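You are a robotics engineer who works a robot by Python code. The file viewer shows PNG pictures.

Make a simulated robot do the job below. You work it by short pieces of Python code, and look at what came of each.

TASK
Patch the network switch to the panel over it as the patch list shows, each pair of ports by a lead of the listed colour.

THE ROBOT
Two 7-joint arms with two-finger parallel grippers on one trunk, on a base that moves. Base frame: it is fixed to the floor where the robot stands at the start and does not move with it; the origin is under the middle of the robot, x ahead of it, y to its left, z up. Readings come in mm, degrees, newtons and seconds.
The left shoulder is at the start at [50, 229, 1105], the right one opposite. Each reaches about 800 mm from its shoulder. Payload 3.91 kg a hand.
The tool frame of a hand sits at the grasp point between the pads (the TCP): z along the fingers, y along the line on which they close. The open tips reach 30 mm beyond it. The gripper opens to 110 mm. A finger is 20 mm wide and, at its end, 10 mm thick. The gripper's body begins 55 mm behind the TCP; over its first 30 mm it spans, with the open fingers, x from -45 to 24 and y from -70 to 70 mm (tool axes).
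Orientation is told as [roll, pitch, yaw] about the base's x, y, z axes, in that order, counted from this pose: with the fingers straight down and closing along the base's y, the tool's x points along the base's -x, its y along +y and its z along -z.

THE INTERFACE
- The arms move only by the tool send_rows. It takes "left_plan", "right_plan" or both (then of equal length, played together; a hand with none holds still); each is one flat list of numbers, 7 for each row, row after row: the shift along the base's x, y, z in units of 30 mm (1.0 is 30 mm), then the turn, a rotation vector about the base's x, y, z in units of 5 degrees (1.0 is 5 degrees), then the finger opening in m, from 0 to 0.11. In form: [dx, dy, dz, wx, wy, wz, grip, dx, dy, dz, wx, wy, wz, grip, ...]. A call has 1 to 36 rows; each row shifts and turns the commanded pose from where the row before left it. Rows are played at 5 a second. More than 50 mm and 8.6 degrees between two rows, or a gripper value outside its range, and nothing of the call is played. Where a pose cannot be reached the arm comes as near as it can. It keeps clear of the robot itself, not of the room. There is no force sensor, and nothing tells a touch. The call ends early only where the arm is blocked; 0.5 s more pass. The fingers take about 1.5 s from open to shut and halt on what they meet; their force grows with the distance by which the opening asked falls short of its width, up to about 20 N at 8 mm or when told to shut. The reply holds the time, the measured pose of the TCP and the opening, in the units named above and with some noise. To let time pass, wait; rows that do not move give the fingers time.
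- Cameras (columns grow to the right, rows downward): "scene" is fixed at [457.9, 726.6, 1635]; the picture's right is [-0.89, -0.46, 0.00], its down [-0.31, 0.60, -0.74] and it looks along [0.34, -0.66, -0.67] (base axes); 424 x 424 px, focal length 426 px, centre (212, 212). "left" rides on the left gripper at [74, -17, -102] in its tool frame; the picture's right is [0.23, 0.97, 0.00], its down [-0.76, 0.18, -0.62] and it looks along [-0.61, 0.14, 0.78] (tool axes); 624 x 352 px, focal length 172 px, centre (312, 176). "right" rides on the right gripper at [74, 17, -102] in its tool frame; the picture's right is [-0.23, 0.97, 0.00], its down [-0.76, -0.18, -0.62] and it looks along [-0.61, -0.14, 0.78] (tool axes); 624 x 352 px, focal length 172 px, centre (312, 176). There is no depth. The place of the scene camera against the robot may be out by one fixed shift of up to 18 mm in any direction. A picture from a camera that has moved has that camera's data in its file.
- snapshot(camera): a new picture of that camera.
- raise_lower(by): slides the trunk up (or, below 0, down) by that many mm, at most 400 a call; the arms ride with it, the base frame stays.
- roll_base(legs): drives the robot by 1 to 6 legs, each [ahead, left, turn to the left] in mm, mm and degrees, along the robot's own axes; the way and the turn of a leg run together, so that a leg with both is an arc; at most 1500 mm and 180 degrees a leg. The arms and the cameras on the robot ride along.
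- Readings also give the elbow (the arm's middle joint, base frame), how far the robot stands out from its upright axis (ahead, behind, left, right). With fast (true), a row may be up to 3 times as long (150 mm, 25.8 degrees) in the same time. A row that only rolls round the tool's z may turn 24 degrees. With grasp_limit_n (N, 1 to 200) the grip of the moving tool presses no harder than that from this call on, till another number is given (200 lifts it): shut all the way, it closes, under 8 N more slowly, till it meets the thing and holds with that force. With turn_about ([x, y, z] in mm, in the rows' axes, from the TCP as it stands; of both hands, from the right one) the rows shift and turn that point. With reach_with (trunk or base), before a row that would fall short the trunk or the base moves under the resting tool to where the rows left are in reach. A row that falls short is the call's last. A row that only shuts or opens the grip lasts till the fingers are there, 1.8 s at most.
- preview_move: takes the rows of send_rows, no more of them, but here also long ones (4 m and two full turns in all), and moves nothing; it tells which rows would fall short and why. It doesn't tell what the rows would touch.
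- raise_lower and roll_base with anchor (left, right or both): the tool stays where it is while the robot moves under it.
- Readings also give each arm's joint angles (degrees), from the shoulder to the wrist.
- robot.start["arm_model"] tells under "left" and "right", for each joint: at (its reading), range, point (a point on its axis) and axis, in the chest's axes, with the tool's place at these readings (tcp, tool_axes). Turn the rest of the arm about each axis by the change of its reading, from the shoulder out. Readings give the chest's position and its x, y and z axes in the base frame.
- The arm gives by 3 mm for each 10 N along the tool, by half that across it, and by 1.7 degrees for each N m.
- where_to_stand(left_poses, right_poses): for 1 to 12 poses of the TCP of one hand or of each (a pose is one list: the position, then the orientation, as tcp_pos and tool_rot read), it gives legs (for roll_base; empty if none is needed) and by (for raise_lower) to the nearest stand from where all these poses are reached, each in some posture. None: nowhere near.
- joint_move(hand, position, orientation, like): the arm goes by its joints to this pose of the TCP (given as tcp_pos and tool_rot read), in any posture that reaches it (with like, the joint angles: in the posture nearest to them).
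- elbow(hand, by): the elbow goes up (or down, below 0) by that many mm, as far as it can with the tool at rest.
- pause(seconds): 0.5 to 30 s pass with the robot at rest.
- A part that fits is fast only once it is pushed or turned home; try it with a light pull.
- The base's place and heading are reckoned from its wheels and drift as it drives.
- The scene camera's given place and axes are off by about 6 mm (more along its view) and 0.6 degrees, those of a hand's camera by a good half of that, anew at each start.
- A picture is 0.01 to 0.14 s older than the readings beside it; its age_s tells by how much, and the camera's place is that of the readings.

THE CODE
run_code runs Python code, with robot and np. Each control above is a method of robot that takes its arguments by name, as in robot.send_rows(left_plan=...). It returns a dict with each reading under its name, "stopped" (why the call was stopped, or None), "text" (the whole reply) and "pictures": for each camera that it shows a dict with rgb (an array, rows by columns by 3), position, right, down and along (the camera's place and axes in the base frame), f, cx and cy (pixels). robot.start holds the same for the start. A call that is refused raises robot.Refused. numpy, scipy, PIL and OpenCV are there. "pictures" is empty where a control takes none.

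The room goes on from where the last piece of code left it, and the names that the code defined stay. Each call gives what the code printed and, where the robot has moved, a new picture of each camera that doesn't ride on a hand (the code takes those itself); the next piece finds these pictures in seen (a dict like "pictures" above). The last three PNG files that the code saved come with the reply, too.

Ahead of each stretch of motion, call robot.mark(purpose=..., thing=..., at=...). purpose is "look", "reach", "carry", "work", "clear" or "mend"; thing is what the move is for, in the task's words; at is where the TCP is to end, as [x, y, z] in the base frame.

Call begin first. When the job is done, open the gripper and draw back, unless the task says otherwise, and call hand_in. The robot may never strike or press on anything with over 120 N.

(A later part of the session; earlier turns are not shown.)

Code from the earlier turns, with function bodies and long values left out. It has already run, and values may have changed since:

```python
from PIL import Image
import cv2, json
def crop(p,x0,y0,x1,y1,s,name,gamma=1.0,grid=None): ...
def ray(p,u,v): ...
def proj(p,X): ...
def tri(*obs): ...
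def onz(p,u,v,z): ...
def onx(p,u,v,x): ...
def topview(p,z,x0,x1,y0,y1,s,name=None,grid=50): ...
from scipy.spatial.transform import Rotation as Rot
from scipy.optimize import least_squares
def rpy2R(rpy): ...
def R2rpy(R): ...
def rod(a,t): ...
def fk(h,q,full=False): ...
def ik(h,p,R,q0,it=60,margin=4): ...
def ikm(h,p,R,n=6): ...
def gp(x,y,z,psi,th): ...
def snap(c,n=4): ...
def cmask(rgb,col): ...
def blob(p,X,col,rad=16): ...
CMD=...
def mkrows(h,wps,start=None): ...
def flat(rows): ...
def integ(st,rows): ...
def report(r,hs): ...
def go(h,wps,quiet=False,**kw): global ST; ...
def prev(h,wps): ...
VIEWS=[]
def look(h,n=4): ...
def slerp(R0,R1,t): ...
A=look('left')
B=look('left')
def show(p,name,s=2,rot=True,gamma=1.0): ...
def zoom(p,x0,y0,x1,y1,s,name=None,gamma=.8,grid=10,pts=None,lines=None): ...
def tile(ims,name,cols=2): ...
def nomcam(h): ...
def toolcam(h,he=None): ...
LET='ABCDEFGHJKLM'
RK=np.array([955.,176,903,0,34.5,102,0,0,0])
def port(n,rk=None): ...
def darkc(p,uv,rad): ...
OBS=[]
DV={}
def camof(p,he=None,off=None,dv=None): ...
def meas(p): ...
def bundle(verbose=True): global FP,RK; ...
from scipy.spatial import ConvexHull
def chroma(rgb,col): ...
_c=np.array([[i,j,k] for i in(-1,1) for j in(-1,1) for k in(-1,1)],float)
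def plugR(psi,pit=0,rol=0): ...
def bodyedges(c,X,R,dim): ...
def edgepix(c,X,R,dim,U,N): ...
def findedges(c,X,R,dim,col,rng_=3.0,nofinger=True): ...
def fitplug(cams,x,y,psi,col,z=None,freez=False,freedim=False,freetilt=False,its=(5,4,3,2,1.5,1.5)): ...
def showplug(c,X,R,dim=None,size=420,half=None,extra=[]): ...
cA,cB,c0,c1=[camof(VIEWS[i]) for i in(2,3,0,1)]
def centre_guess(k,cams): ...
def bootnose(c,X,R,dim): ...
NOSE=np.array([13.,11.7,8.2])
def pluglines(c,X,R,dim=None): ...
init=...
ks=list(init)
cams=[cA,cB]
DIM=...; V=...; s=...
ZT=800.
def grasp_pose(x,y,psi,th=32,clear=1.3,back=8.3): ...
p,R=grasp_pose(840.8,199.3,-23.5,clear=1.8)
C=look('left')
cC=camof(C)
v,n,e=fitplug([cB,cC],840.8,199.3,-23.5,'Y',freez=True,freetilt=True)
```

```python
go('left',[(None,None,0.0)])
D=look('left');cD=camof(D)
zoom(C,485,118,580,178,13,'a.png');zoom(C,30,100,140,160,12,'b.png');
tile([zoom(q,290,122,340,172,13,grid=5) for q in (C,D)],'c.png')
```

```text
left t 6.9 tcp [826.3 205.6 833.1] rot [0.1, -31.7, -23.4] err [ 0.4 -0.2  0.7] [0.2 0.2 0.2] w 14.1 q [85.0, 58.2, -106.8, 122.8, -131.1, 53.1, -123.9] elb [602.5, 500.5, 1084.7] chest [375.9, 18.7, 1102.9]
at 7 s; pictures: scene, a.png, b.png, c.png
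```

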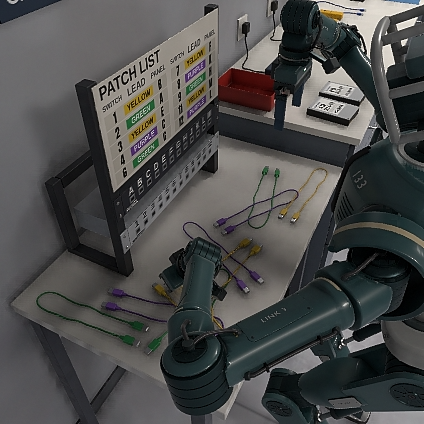

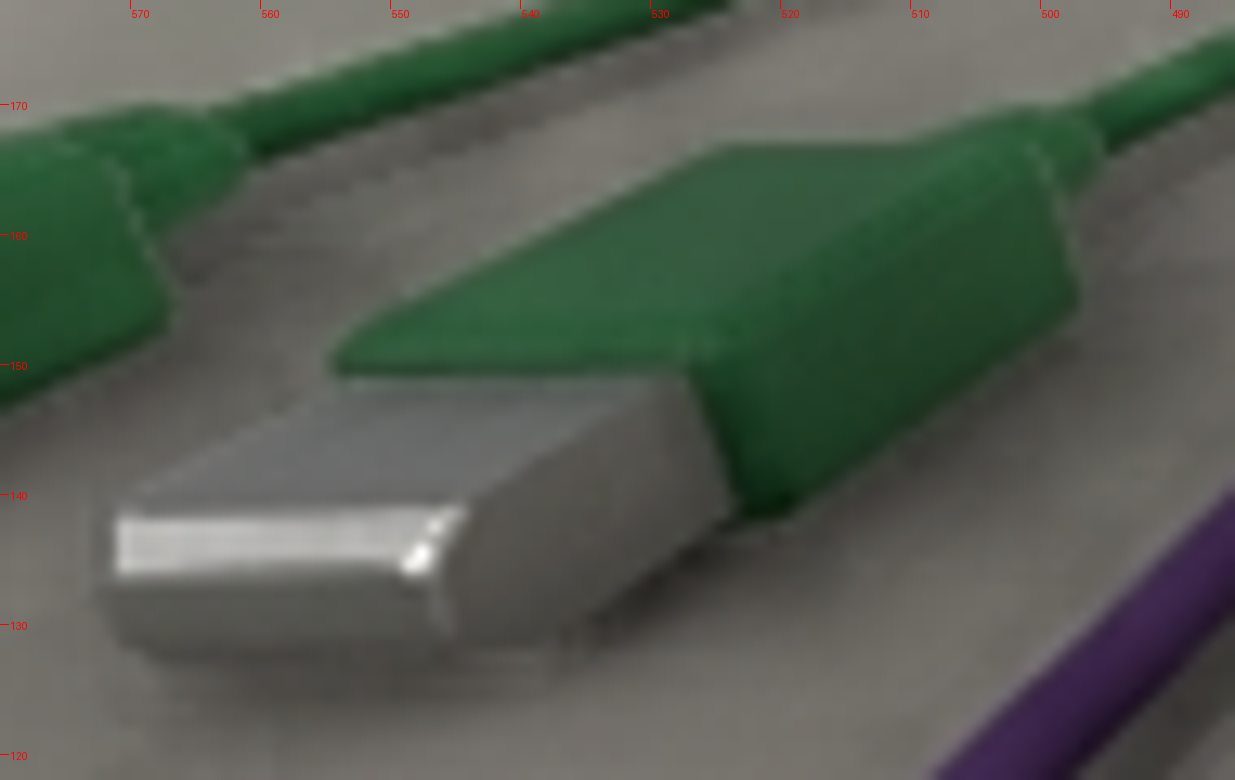

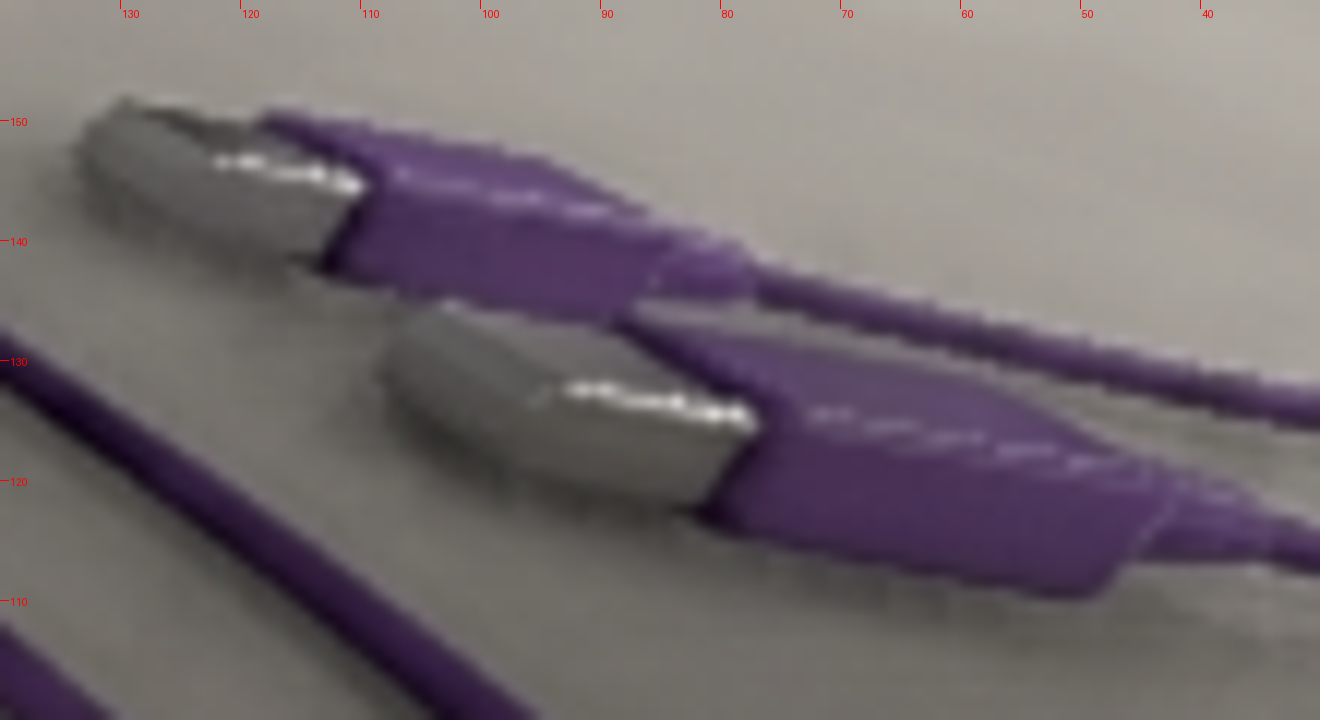

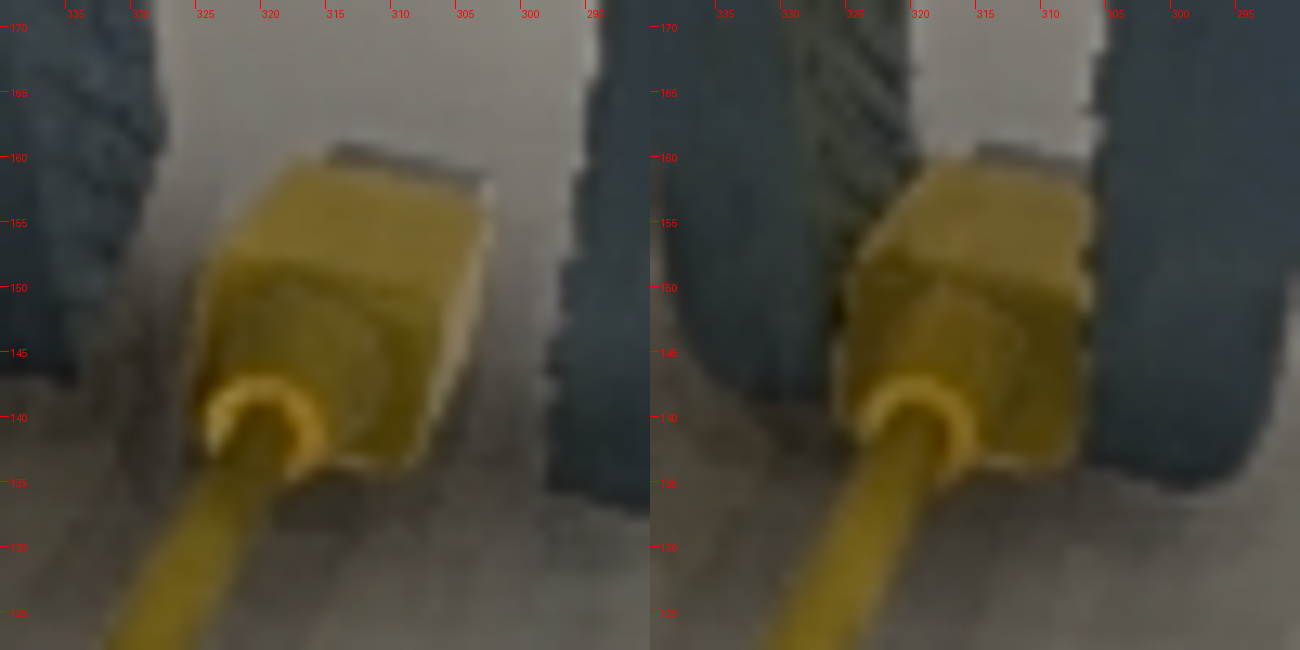

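```python
def addports(p,names,rad=None,maxd=2.5):
    c=camof(p);got=[]
    OBS[:]=[o for o in OBS if o[0]!=p['id']]
    for n in names:
        X=port(n);uv=proj(c,X);d=(X-c['position'])@c['along']
        q=darkc(p,uv,rad or max(4.,10*c['f']/d))
        if q is not None and np.linalg.norm(q-uv)<maxd: OBS.append((p['id'],n,q));got.append((n,(q-uv).round(2).tolist()))
    return got
print(addports(C,[11,12,'M']))
bundle()
cA,cB,cC,c0=[camof(q) for q in(A,B,C,VIEWS[0])]
ks=['Y1a','Y1b','G1a','G1b','G2a','Y3a','P3a','P3b','P1a','P1b']
V=np.c_[V[:,:4],np.zeros((10,2))];V[1,4]=6;cams=[cA,cB,cC]
for it in range(4):
    E=[[findedges(c,v[[0,1,3]],plugR(v[2],v[4],v[5]),DIM,k[0],2 if it else 3) for c in cams] for k,v in zip(ks,V)]
    def res(x):
        dim=x[:3];W=x[3:].reshape(-1,6)
        return np.concatenate([((edgepix(c,v[[0,1,3]],plugR(v[2],v[4],v[5]),dim,U,N)-T)*N).sum(1)/.3 for v,e in zip(W,E) for c,(U,N,T) in zip(cams,e) if len(U)]+[W[:,4]/5,W[:,5]/1])
    s=least_squares(res,np.r_[DIM,V.ravel()],loss='soft_l1');DIM=s.x[:3];V=s.x[3:].reshape(-1,6)
print(DIM.round(2),np.sqrt((s.fun**2).mean())*.3)
for k,v in zip(ks,V):print(k,v.round(1))
tile([showplug(cC,V[i][[0,1,3]],plugR(*V[i][[2,4,5]]),size=640) for i in(1,3,7,0)],'a.png',2)
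```

```text
[(11, [-1.24, 0.21]), (12, [-1.39, 0.26]), ('M', [-1.62, 0.61])]
rack [946.13 175.85 908.73  -0.14  33.81  99.46  -0.12  -0.12  -0.  ] [1.23 0.72 1.17 0.17 0.12 0.35 0.38 0.23 0.05]
HEl [-4.96 -0.68  5.5   0.1   0.11 -0.3 ] [0.53 0.44 0.96 0.13 0.2  0.13]
HEr [ 1.72  1.3  -3.21 -0.26 -0.08  0.03] [2.07 2.13 2.12 0.22 0.28 0.23]
FP [ 9.64 29.87  0.47]
0 rms 0.05 dv [ 0.24  0.06 -0.21  0.01  0.01  0.07]
1 rms 0.06 dv [-0.07  0.05  0.11  0.04 -0.01 -0.01]
2 rms 0.06 dv [-0.48 -0.39  0.24 -0.08 -0.   -0.26]
3 rms 0.04 dv [ 0.12  0.18 -0.1   0.05 -0.    0.07]
4 rms 0.03 dv [ 0.16  0.08 -0.05  0.02  0.01  0.08]
[22.74 14.15 10.79] 0.31385813973178245
Y1a [858.4 238.5 -20.7 805.7   5.1   1. ]
Y1b [839.6 199.7 -24.2 807.3   6.9  -0.3]
G1a [846.9 382.4 185.9 804.5  -0.4  -0.8]
G1b [849.8 344.5 185.7 804.6  -1.2  -2. ]
G2a [791.6 369.8  79.1 804.1   3.3   0.8]
Y3a [ 738.2    6.7 -110.   806.7    1.8   -0.5]
P3a [829.8 -36.4  66.4 805.9  -0.1   0.3]
P3b [797.1 -18.7  63.4 806.    2.5   0.2]
P1a [933.2 329.   11.5 804.9  -0.4  -0.4]
P1b [942.4 290.5  11.  805.2   0.9   0.2]
at 7 s; pictures: a.png
```

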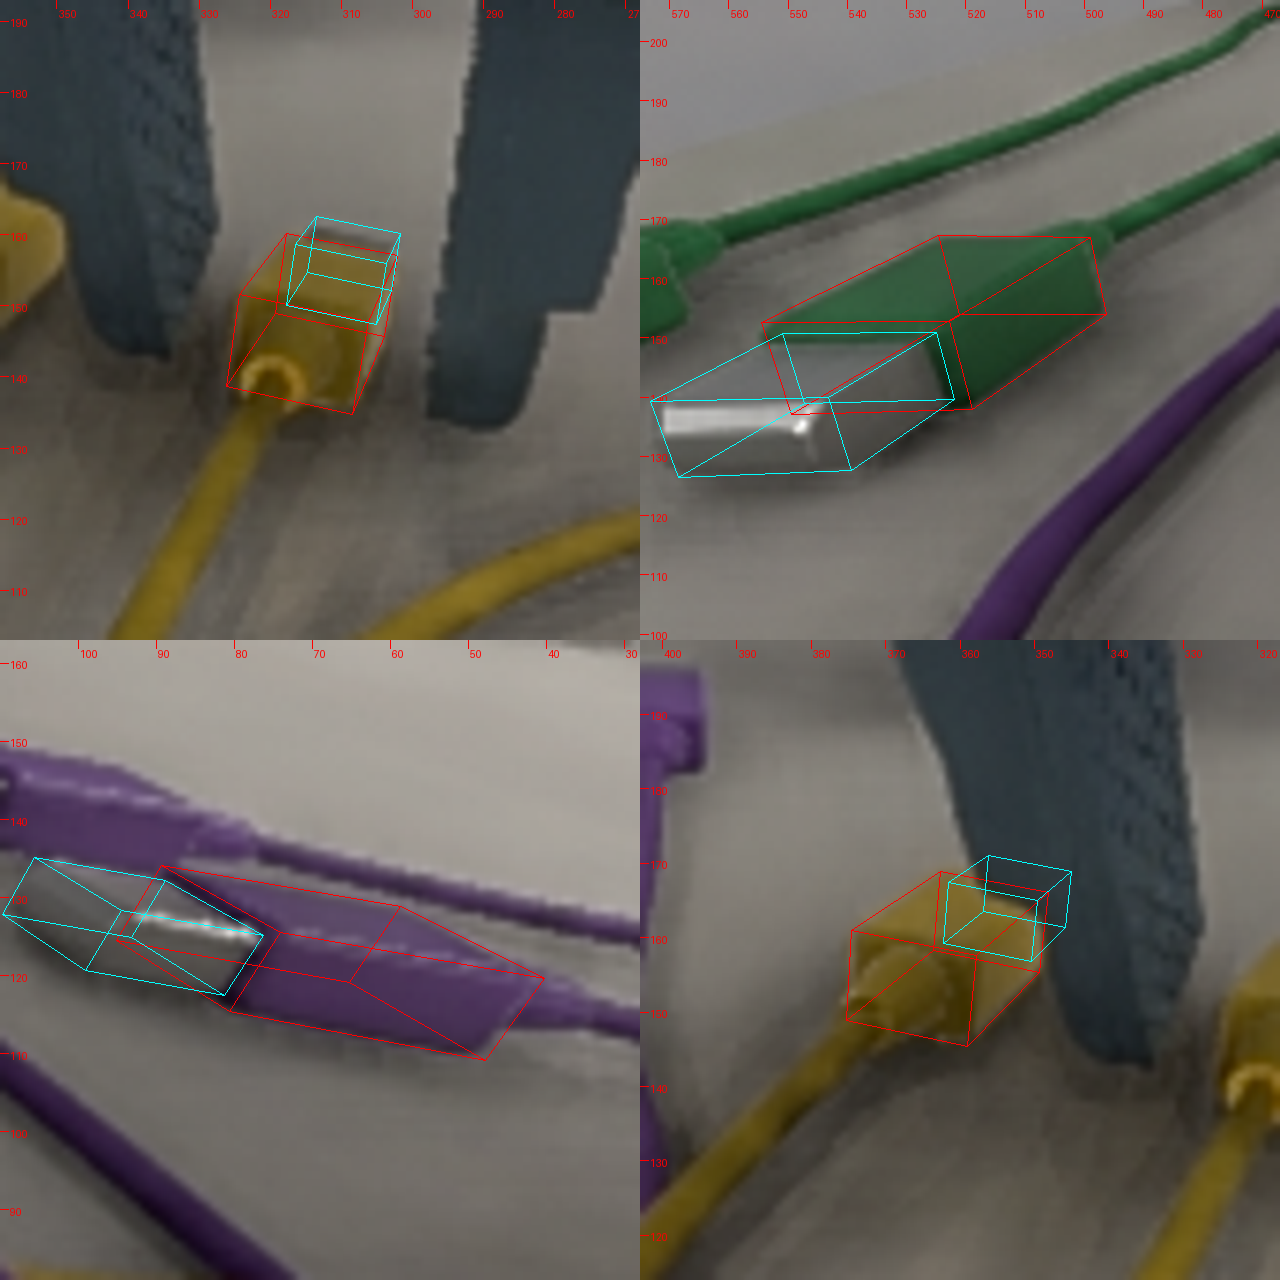

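```python
TIP=24.3
HOLD={}
def sethold(h,c,X,pit):
    Xt=c['tR'].T@(np.array(X)-c['tp']);th=-R2rpy(c['tR'])[1]
    HOLD[h]=dict(X=np.array([Xt[0],0,Xt[2]]),th=th+pit,y=Xt[1]);print('hold',Xt.round(2),'th',round(th+pit,1))
def held(h,c):
    H=HOLD[h];Rrel=rpy2R([0,-H['th'],0]).T
    return c['tp']+c['tR']@H['X'],c['tR']@Rrel
def port_pose(h,n,gap,corr=np.zeros(3),rcorr=np.zeros(3)):
    H=HOLD[h];Rk=plugR(RK[3]);R=Rk@rpy2R([0,-H['th'],0])
    X=port(n)+Rk@np.array([-(TIP+gap),0,0])
    return X-R@H['X']-corr,Rot.from_rotvec(-np.radians(rcorr)).as_matrix()@R
cC=camof(C)
sethold('left',cC,V[1][[0,1,3]],6.9)
pp,Rp=port_pose('left',1,12)
robot.mark(purpose='carry',thing='yellow lead to switch port 1',at=[float(x) for x in port_pose('left',1,-13)[0]])
p0,R0_,_=CMD['left']
go('left',[(p0+[0,0,25],R0_,0,15),(pp+[-22,4,-14],slerp(R0_,Rp,.85),0,30,6),(pp,Rp,0,15,4)])
E1=look('left');cE=camof(E1)
X,Rr=held('left',cE)
zoom(E1,240,100,390,210,8,'a.png',lines=pluglines(cE,X,Rr),pts=[proj(cE,port(i)) for i in (1,2,3)]);show(E1,'b.png')
```

```text
hold [ 0.71 -0.31 29.11] th 38.9
left t 9.1 tcp [893.4 177.1 932. ] rot [0.1, -38.9, -0.4] err [1.3 1.1 0.2] [ 0.1 -0.  -0.2] w 14.0 q [92.3, 45.0, -97.9, 116.2, -129.6, 73.3, -101.1] elb [656.9, 452.0, 1112.6] chest [374.9, 17.5, 1107.4]
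at 9 s; pictures: scene, a.png, b.png
```

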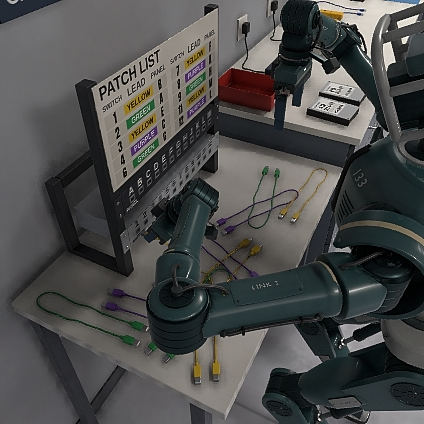

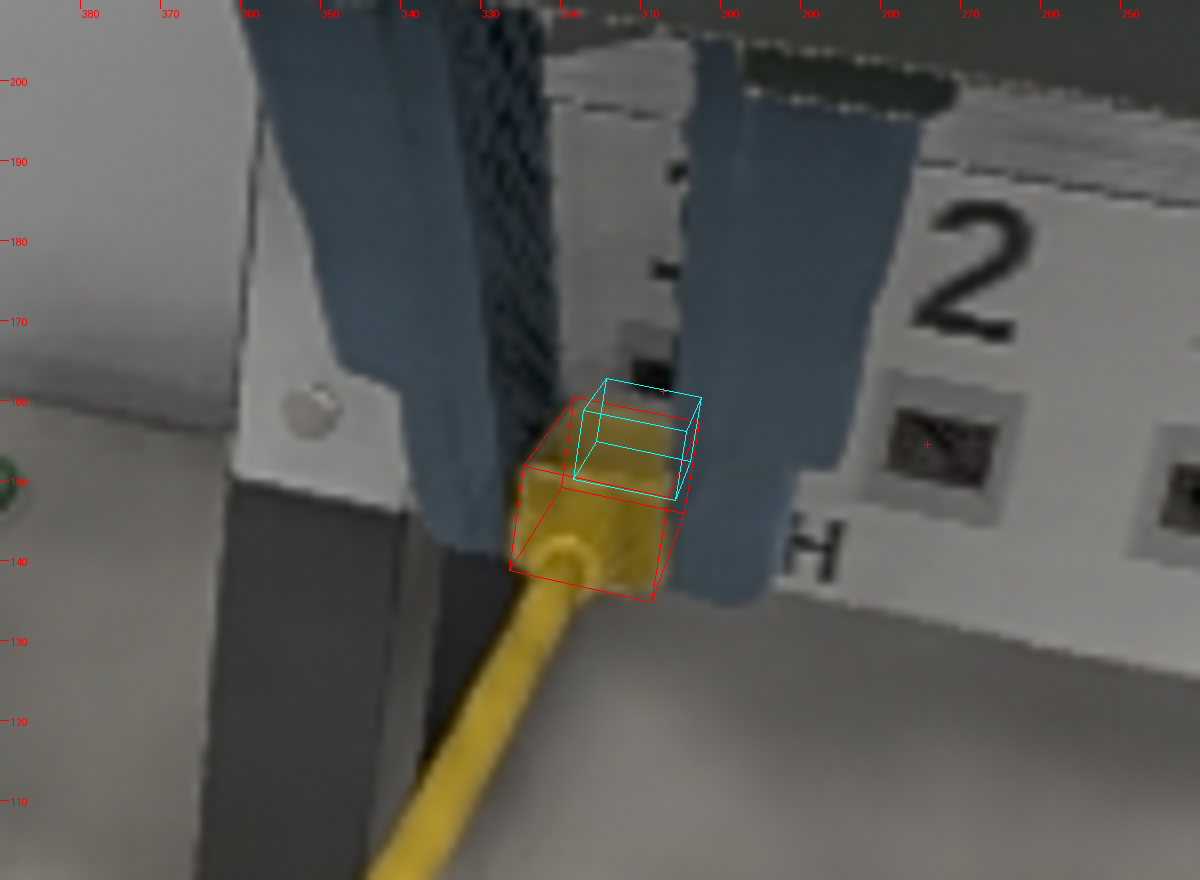

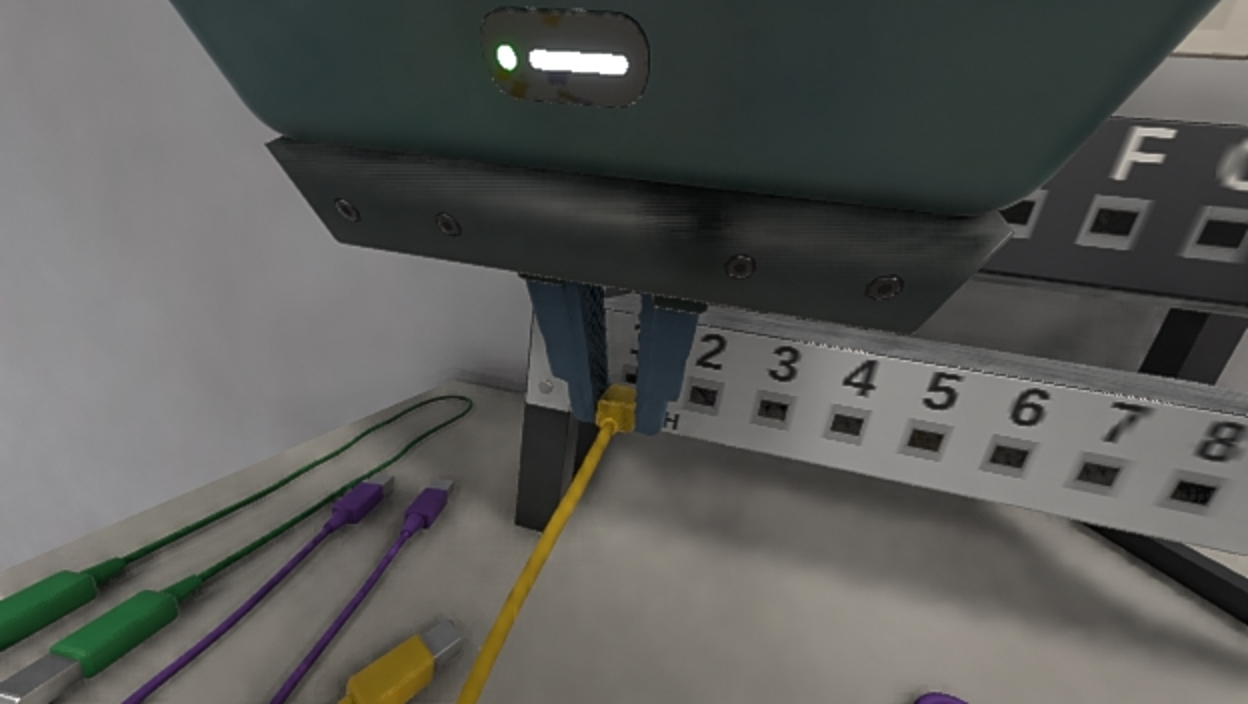

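```python
PW=np.array([13.0,9.4])
def rect(c,X,hw=16,hh=14,res=.25):
    ys=np.arange(hw,-hw-1e-6,-res);zs=np.arange(hh,-hh-1e-6,-res);Y,Z=np.meshgrid(ys,zs)
    Rk=plugR(RK[3]);uv=proj(c,X+Y[...,None]*Rk[:,1]+Z[...,None]*Rk[:,2]).astype(np.float32)-.5
    ok=(uv[...,0]>1)&(uv[...,0]<622)&(uv[...,1]>1)&(uv[...,1]<350)
    return cv2.remap(c['rgb'].astype(np.float32),uv[...,0],uv[...,1],cv2.INTER_CUBIC),ys,zs,ok
def portc(c,n,srch=3.5):
    X=port(n)
    if (X-c['position'])@c['along']<40: return None
    im,ys,zs,ok=rect(c,X);g=im.mean(2)
    # template: dark rectangle in a lighter ring
    Y,Z=np.meshgrid(np.arange(-9,9.01,.25),np.arange(-7.25,7.26,.25));T=cv2.GaussianBlur(1-((np.abs(Y)<PW[0]/2)&(np.abs(Z)<PW[1]/2)).astype(np.float32),(0,0),2)
    m=cv2.matchTemplate(g,T,cv2.TM_CCOEFF_NORMED);cy=ys[T.shape[1]//2:][:m.shape[1]];cz=zs[T.shape[0]//2:][:m.shape[0]]
    m=np.where((np.abs(cy)[None]<=srch)&(np.abs(cz)[:,None]<=srch),m,-1);i,j=np.unravel_index(m.argmax(),m.shape);y0,z0=cy[j],cz[i]
    if m[i,j]<.8: return None
    sub=(np.abs(ys-y0)<9)[None]&(np.abs(zs-z0)<7)[:,None]
    if not ok[sub].all(): return None
    col=im[sub];
    if np.percentile(col.max(1)-col.min(1),97)>17: return None
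    def edge(pr,s,e,sg):
        i_=np.interp(e-sg*1.8,s[::-1],pr[::-1]);o=np.interp(e+sg*1.8,s[::-1],pr[::-1]);t=np.arange(-1.8,1.81,.05);v=np.interp(e+sg*t,s[::-1],pr[::-1])
        k=np.where(v>(i_+o)/2)[0];return e+sg*t[k[0]] if len(k) else np.nan
    py=g[np.abs(zs-z0)<3].mean(0);pz=g[:,np.abs(ys-y0)<4.5].mean(1)
    a,b=edge(py,ys,y0+PW[0]/2,1),edge(py,ys,y0-PW[0]/2,-1);t,u=edge(pz,zs,z0+PW[1]/2,1),edge(pz,zs,z0-PW[1]/2,-1)
    if not(abs(a-b-PW[0])<1.5 and abs(t-u-PW[1])<1.5): return None
    Rk=plugR(RK[3]);d=np.array([(a+b)/2,(t+u)/2])
    return proj(c,X+d[0]*Rk[:,1]+d[1]*Rk[:,2]),d,(a-b,t-u)
ALLP=list(range(1,13))+list(LET)
def addports(p,names=ALLP,verbose=True,srch=3.5):
    c=camof(p);OBS[:]=[o for o in OBS if o[0]!=p['id']];out=[]
    for n in names:
        q=portc(c,n,srch)
        if q is not None: OBS.append((p['id'],n,q[0]));out.append(f'{n}:{q[1].round(1)} {np.round(q[2],1)}')
    if verbose: print(p['id'],'; '.join(out))
    return len(out)
addports(E1)
im=np.hstack([rect(cE,port(n))[0] for n in (2,3,4,5,6,7,8,'F')]);Image.fromarray(np.clip(im*1.5,0,255).astype(np.uint8)).save('a.png')
bundle()
cE=camof(E1);X,Rr=held('left',cE);print('plug axis vs port',(X+Rr[:,0]*TIP-port(1)).round(2),Rot.from_matrix(Rr).as_euler('xyz',degrees=True).round(2))
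```

```text
6 2:[-1.7 -0.5] [12.7  8.6]; 3:[-1.6 -0.2] [12.7  8.4]; 4:[-1.5 -0.1] [12.7  8.6]; 5:[-1.4  0. ] [13.   8.7]; 6:[-1.3  0.1] [13.1  8.8]; 7:[-1.2  0.2] [13.1  8.8]; 8:[-1.   0.3] [12.9  8.6]; F:[-0.4 -0.3] [12.7  8.8]
rack [946.89 174.92 908.26  -0.24  33.89  99.7   -0.16   0.02  -0.03] [1.01 0.56 0.82 0.16 0.1  0.31 0.33 0.21 0.05]
HEl [-4.89 -0.42  5.64  0.15  0.07 -0.2 ] [0.45 0.39 0.92 0.12 0.16 0.12]
HEr [ 2.13  0.46 -3.67 -0.24 -0.07  0.12] [2.08 2.06 2.13 0.22 0.28 0.22]
FP [ 9.64 29.88  0.43]
0 rms 0.06 dv [ 0.35 -0.11 -0.14 -0.02  0.    0.04]
1 rms 0.06 dv [-0.08  0.02  0.13  0.04 -0.01 -0.02]
2 rms 0.06 dv [-0.41 -0.81  0.19 -0.1   0.04 -0.25]
3 rms 0.03 dv [ 0.12  0.11 -0.17  0.06  0.05  0.07]
4 rms 0.03 dv [ 0.17  0.02 -0.15  0.06  0.06  0.09]
6 rms 0.06 dv [-0.16  0.74  0.14  0.14 -0.17 -0.03]
plug axis vs port [-12.84   1.73   0.74] [ 0.14 -0.17 -0.17]
at 9 s; pictures: a.png
```

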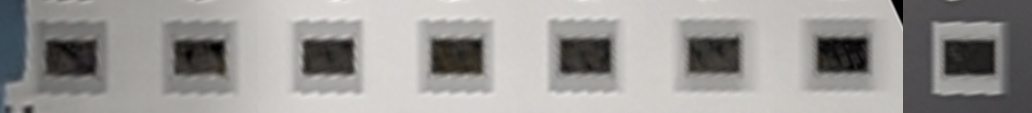

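```python
PW=np.array([12.85,8.7])
def locate(p,verbose=False,prior=None):
    """pose of the hand at this view from the ports it sees"""
    if prior is not None: DV[p['id']]=np.array(prior,float)
    for rep in range(2):
        n=addports(p,verbose=verbose and rep==1,srch=5 if rep==0 else 2.5)
        ob=[o for o in OBS if o[0]==p['id']]
        if not n: print('no ports');return camof(p)
        Xs=np.array([port(o[1]) for o in ob]);uv=np.array([o[2] for o in ob]);d0=np.zeros(6) if prior is None else np.array(prior,float)
        f=lambda d:np.r_[(proj(camof(p,dv=d),Xs)-uv).ravel()/.12,(d-d0)/[1.5,1.5,1.5,.25,.25,.25]]
        s=least_squares(f,DV.get(p['id'],np.zeros(6)),loss='soft_l1');DV[p['id']]=s.x
    p['nports']=n;p['rms']=float(np.sqrt((s.fun[:-6]**2).mean())*.12);p['sdv']=np.sqrt(np.diag(np.linalg.inv(s.jac.T@s.jac)))
    return camof(p)
def tipstate(h,p,n,tag=''):
    c=camof(p);X,Rr=held(h,c);e=plugR(RK[3]).T@(X+Rr[:,0]*TIP-port(n))
    print(tag,'tip-port',e.round(2),'ang',Rot.from_matrix(Rr).as_euler('xyz',degrees=True).round(2),'dv',DV[p['id']].round(2),'n',p.get('nports'),'rms',round(p.get('rms',0),2))
    return e
def inhand_img(p,h,size=500):
    c=camof(p);X,Rr=held(h,c);return showplug(c,X,Rr,size=size,half=26)
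dE=DV[E1['id']].copy()
def corr_from(p,h):
    c=camof(p);X,_=held(h,c);return X-(p['cmd'][0]+p['cmd'][1]@HOLD[h]['X'])
corr=corr_from(E1,'left');print(corr)
robot.mark(purpose='work',thing='press the yellow plug into switch port 1',at=[float(x) for x in port_pose('left',1,-13,corr)[0]])
go('left',[(*port_pose('left',1,3,corr),0,6),(*port_pose('left',1,-6,corr),0,3.1)])
E2=look('left');locate(E2,prior=dE);tipstate('left',E2,1)
tile([inhand_img(E1,'left'),inhand_img(E2,'left')],'a.png')
```

```text
[-0.09112661  0.78963604  0.19627338]
left t 10.6 tcp [910.2 175.1 932.2] rot [0.3, -38.6, -0.4] err [-0.8  0.8  1. ] [0.2 0.3 0. ] w 14.0 q [92.2, 43.2, -97.6, 112.0, -128.5, 72.0, -103.2] elb [664.3, 446.0, 1112.4] chest [374.7, 17.6, 1107.4]  
 tip-port [ 4.33 -0.37  0.29] ang [ 0.12  0.   -0.28] dv [-1.76  0.41  0.49  0.12  0.   -0.05] n 8 rms 0.06
at 11 s; pictures: scene, a.png
```

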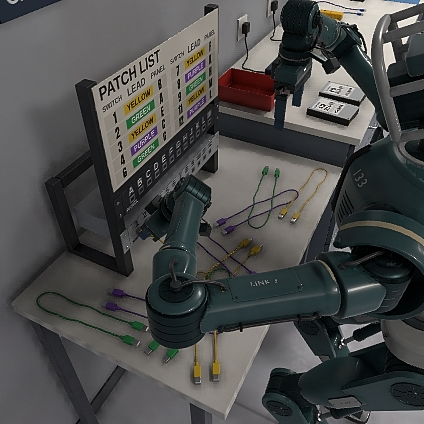

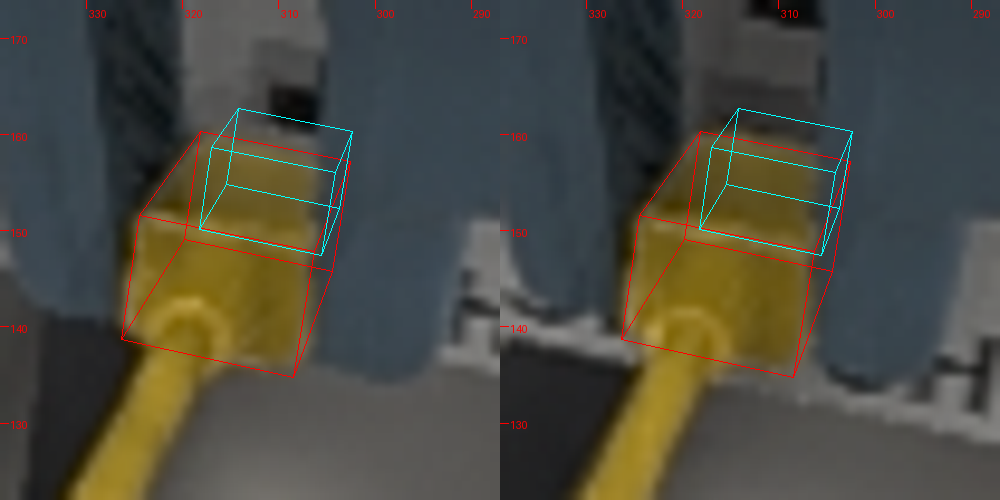

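```python
go('left',[(*port_pose('left',1,-10,corr),0,2.1)])
E3=look('left');locate(E3,prior=dE);tipstate('left',E3,1)
tile([inhand_img(E2,'left'),inhand_img(E3,'left')],'a.png')
```

```text
left t 11.2 tcp [912.2 174.4 932.5] rot [0.3, -38.6, -0.5] err [-2.8  0.1  1.3] [ 0.2  0.3 -0.1] w 14.0 q [92.2, 42.9, -97.5, 111.2, -128.2, 71.7, -103.8] elb [667.0, 442.8, 1113.7] chest [375.2, 19.5, 1107.0]  
 tip-port [ 6.63 -0.38  0.29] ang [ 0.13  0.12 -0.28] dv [-3.41  0.4   0.57  0.13  0.12 -0.04] n 8 rms 0.05
at 11 s; pictures: scene, a.png
```

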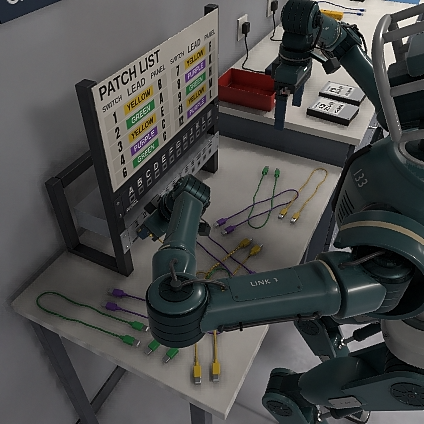

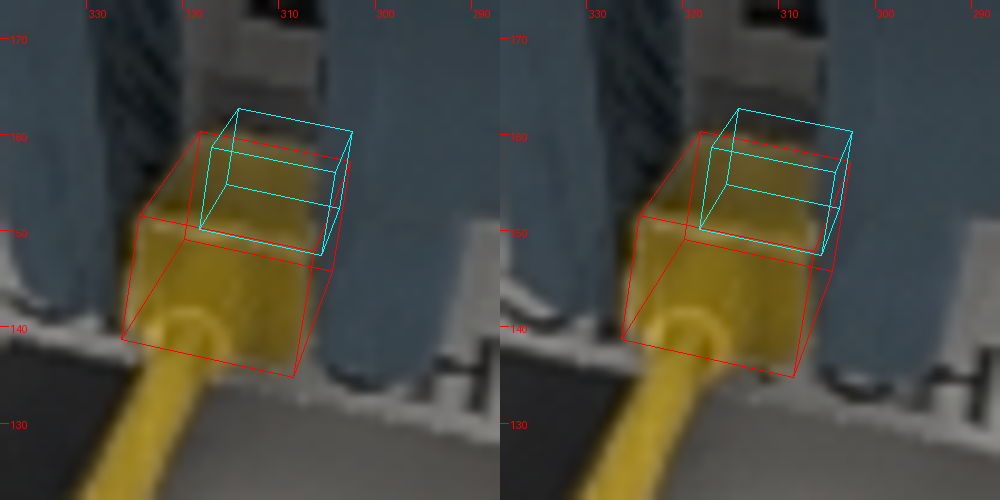

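```python
def centreprof(p,h,half=3.5):
    """picture resampled in the tool frame round the plug: rows = angle in the tool's x-z plane, cols = y"""
    tc=toolcam(h);H=HOLD[h];o=tc['position'];d=H['X']-o;d[1]=0;d/=np.linalg.norm(d);up=np.array([-d[2],0,d[0]])
    s=np.arange(18,-18,-.1);y=np.arange(12,-12,-.1);Y,S=np.meshgrid(y,s)
    uv=proj(tc,H['X']+Y[...,None]*np.array([0,1.,0])+S[...,None]*up).astype(np.float32)-.5
    return cv2.remap(p['rgb'].astype(np.float32),uv[...,0],uv[...,1],cv2.INTER_CUBIC),s,y
def profs(ps,h,name,gain=1.6):
    ims=[]
    for p in ps:
        im,s,y=centreprof(p,h);im=np.ascontiguousarray(np.clip(im*gain,0,255).astype(np.uint8));im=cv2.resize(im,None,fx=1.3,fy=2.6,interpolation=cv2.INTER_LINEAR)
        for k in range(-16,18,2):
            r=int((18-k)*26);cv2.line(im,(0,r),(14,r),(255,0,0),1);cv2.line(im,(150,r),(160,r),(255,0,0),1);cv2.putText(im,str(k),(16,r+4),0,.4,(255,0,0),1)
        ims.append(im)
    Image.fromarray(np.hstack(ims)).save(name)
profs([D,E1,E2,E3],'left','a.png')
S=snap('scene',4);crop(S,110,190,190,260,12,'b.png',gamma=.7)
Rv=look('right');cR=camof(Rv);uv=proj(cR,port(1));print(uv);zoom(Rv,int(uv[0])-30,int(uv[1])-35,int(uv[0])+50,int(uv[1])+25,12,'c.png',gamma=.6);
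```

```text
[446.8052611  166.14973838]
at 11 s; pictures: a.png, b.png, c.png
```

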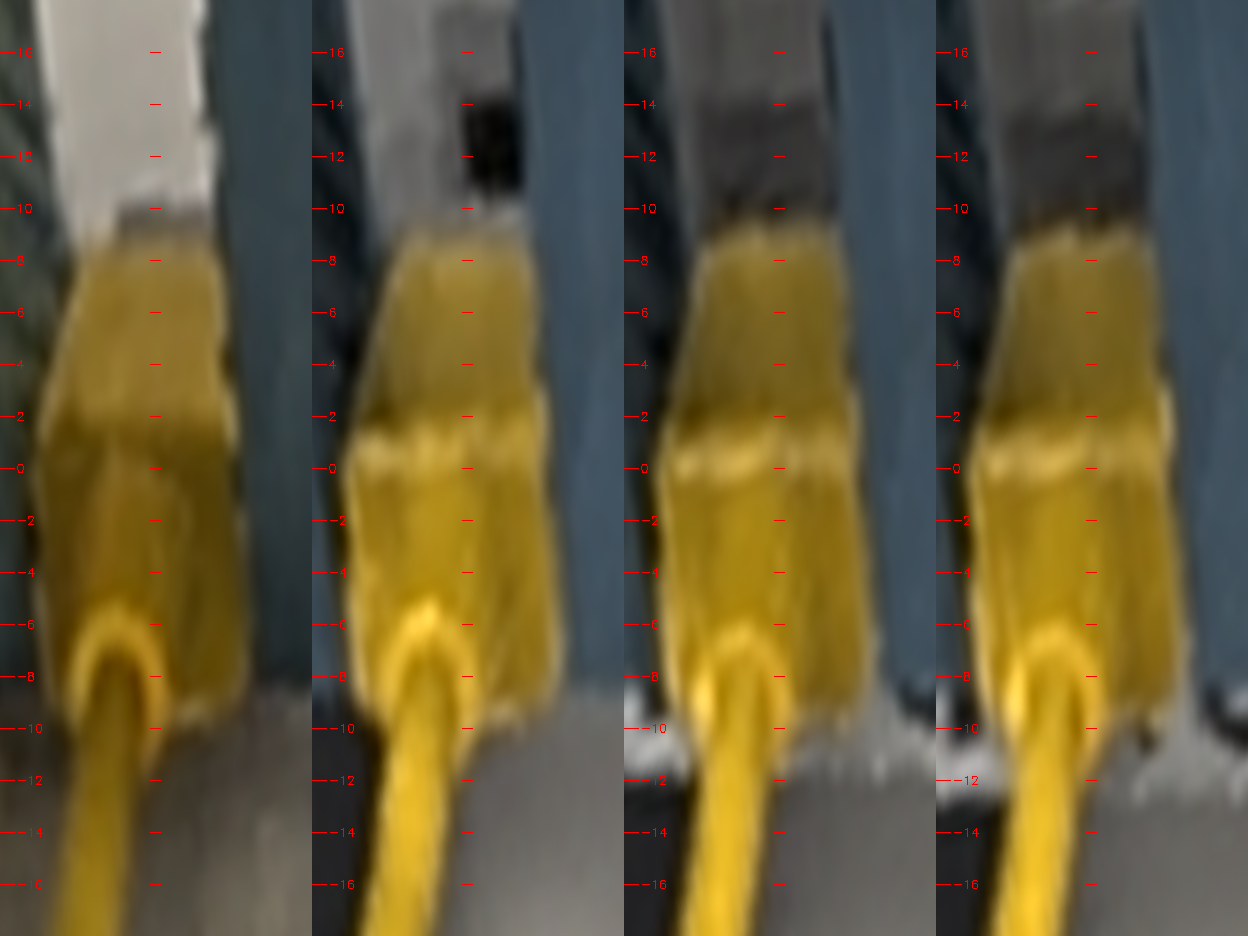

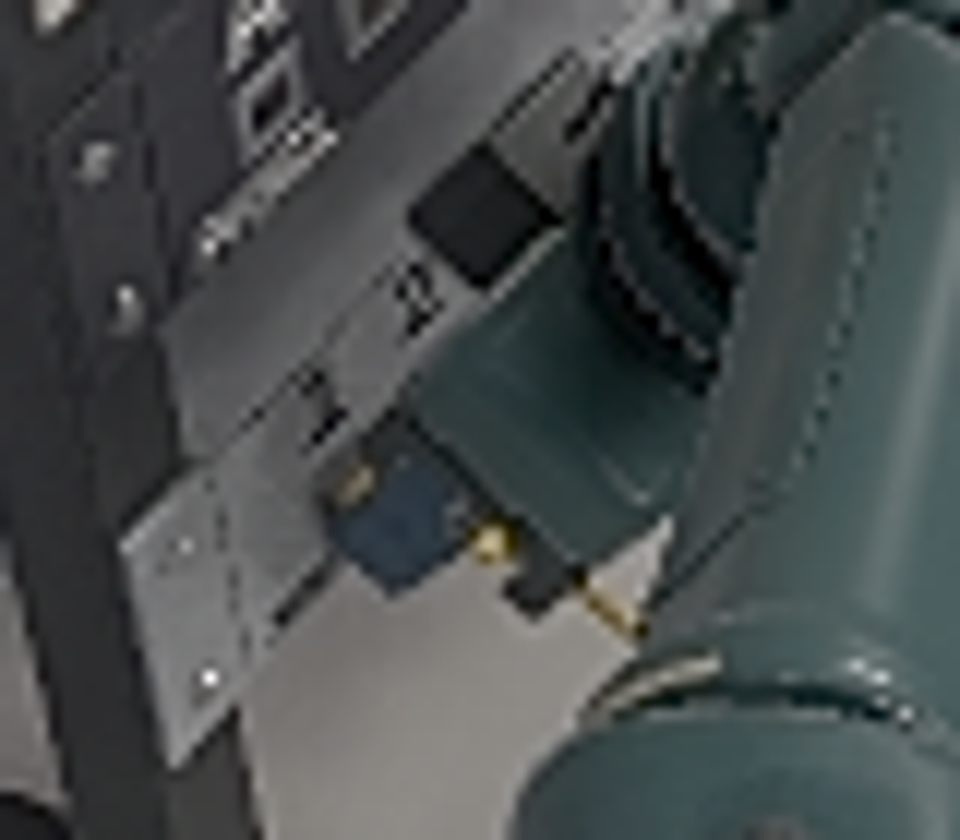

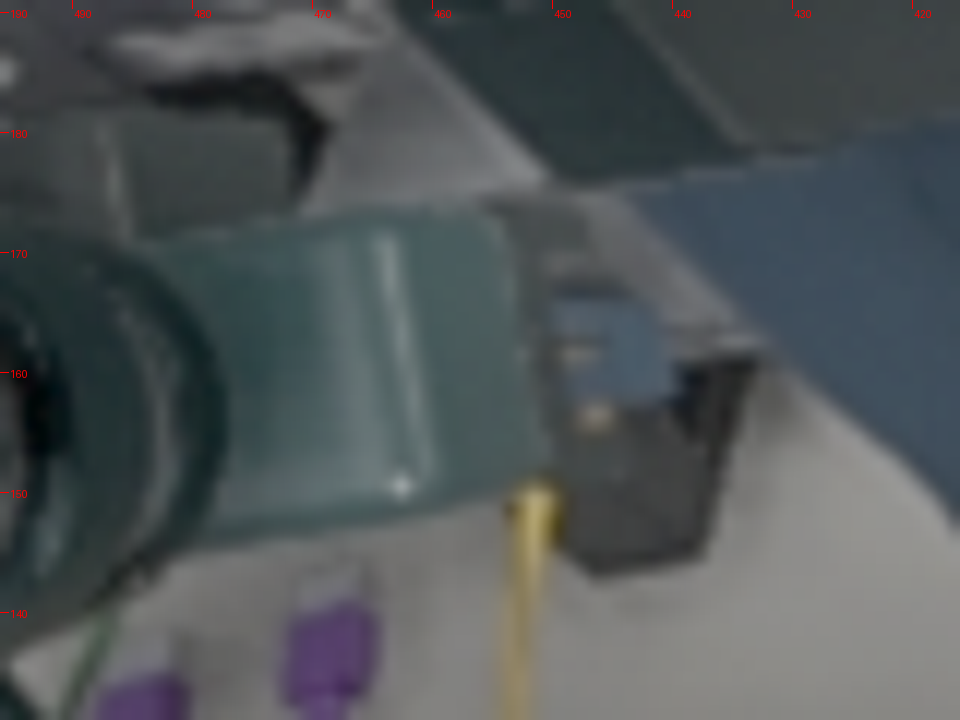

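```python
go('left',[(*port_pose('left',1,-13.5,corr+[0,0,0.9]),0,1.8)])
E4=look('left');locate(E4,prior=DV[E3['id']]);tipstate('left',E4,1)
profs([E1,E2,E3,E4],'left','a.png')
```

```text
left t 12.1 tcp [914.  174.2 932.7] rot [0.4, -38.4, -0.5] err [-4.5 -0.1  2.4] [ 0.3  0.5 -0. ] w 14.0 q [92.1, 42.6, -97.5, 110.6, -128.0, 71.8, -104.0] elb [666.2, 446.8, 1113.1] chest [374.7, 19.6, 1107.0]  
 tip-port [ 8.22 -0.45  0.27] ang [ 0.21  0.23 -0.19] dv [-5.28  0.24  1.53  0.22  0.23  0.05] n 8 rms 0.05
at 12 s; pictures: scene, a.png
```

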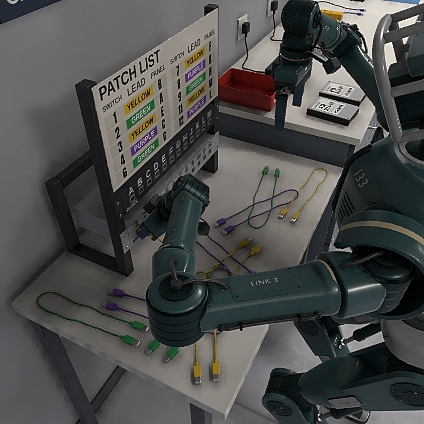

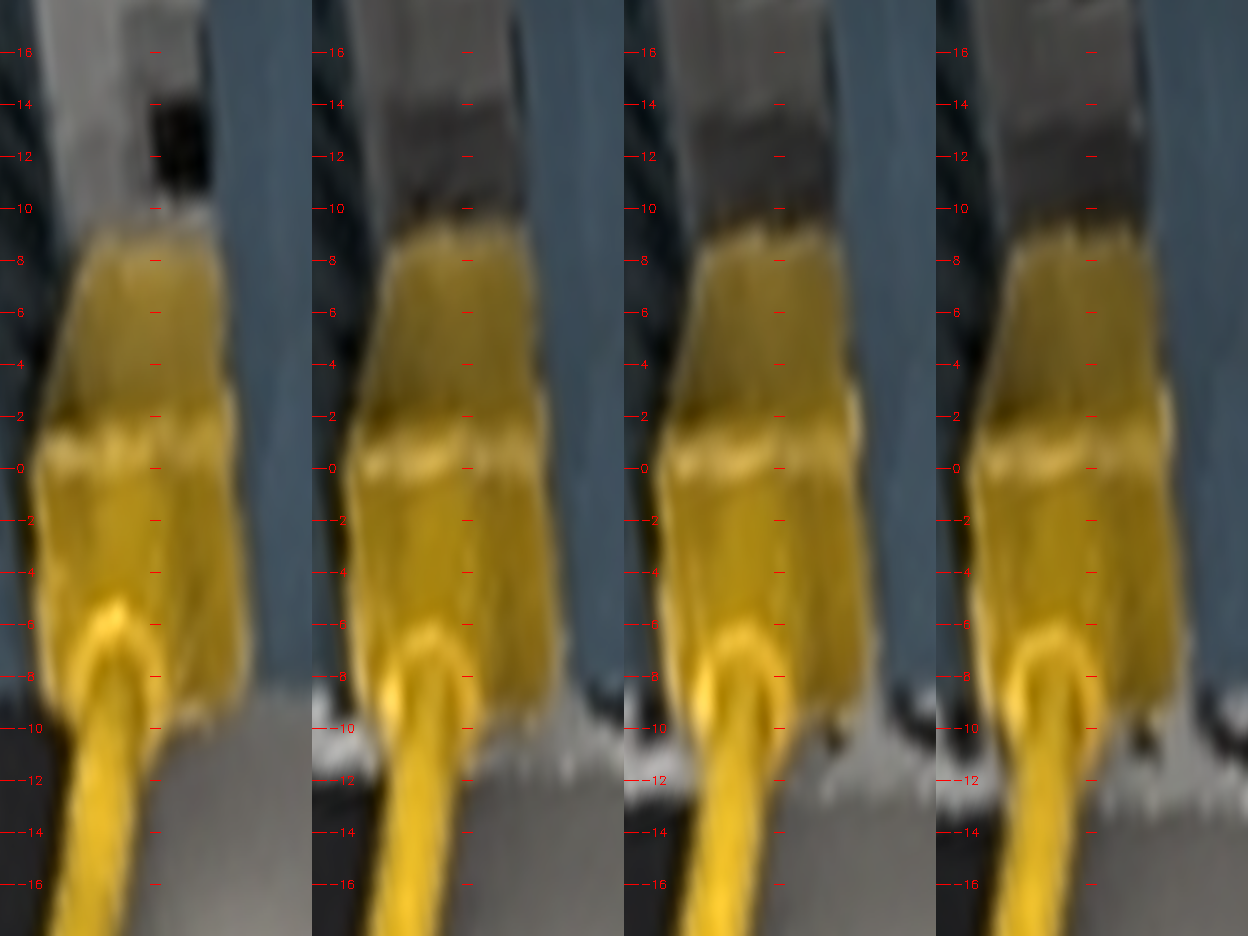

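```python
go('left',[(*port_pose('left',1,-16.5,corr+[0,0,1.9]),0,1.6)])
E5=look('left');locate(E5,prior=DV[E4['id']]);tipstate('left',E5,1)
profs([E2,E3,E4,E5],'left','a.png')
S=snap('scene',4);crop(S,120,205,170,250,18,'b.png',gamma=.7);
```

```text
left t 12.7 tcp [917.1 174.3 932.1] rot [0.4, -38.5, -0.3] err [-4.4  0.1  2.8] [0.3 0.4 0.2] w 14.0 q [92.0, 42.3, -97.5, 109.9, -128.1, 71.3, -104.4] elb [668.0, 441.8, 1112.3] chest [374.7, 19.6, 1107.0]  
 tip-port [11.89 -0.35  0.33] ang [ 0.25  0.08 -0.14] dv [-4.67  0.29  2.48  0.25  0.08  0.09] n 7 rms 0.02
at 13 s; pictures: scene, a.png, b.png
```

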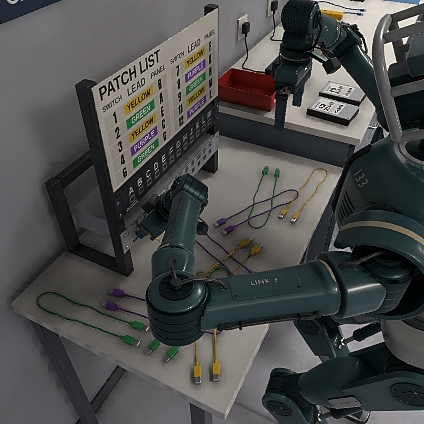

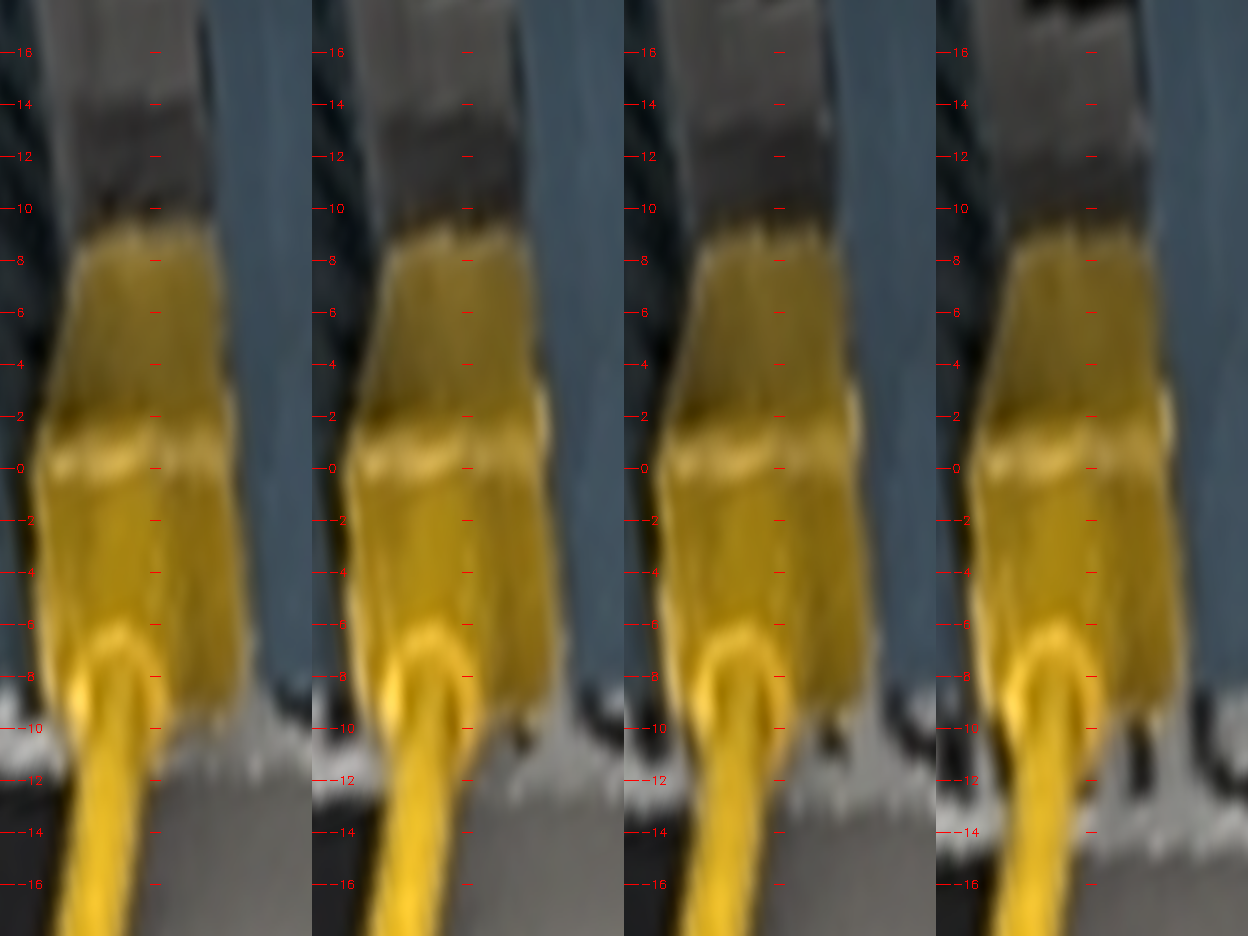

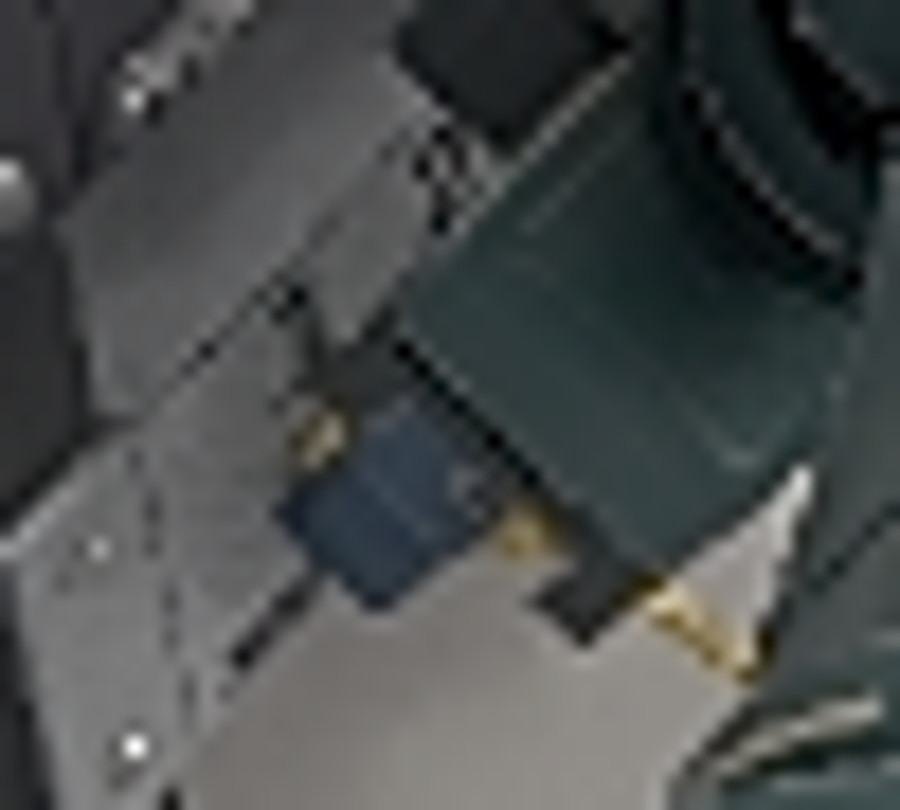

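```python
go('left',[(*port_pose('left',1,-18,corr+[0,0,1.9]),0,1.6)])
E6=look('left');locate(E6,prior=DV[E5['id']]);tipstate('left',E6,1)
profs([E4,E5,E6],'left','a.png')
```

```text
left t 13.1 tcp [917.2 174.3 932.1] rot [0.4, -38.5, -0.4] err [-5.8  0.1  2.8] [0.3 0.4 0.1] w 14.0 q [92.0, 42.3, -97.5, 109.7, -128.0, 71.4, -104.5] elb [668.0, 441.8, 1112.3] chest [373.3, 18.9, 1106.6]  
 tip-port [12.03 -0.41  0.27] ang [ 0.25  0.12 -0.16] dv [-6.01  0.25  2.46  0.25  0.12  0.08] n 7 rms 0.03
at 13 s; pictures: scene, a.png
```

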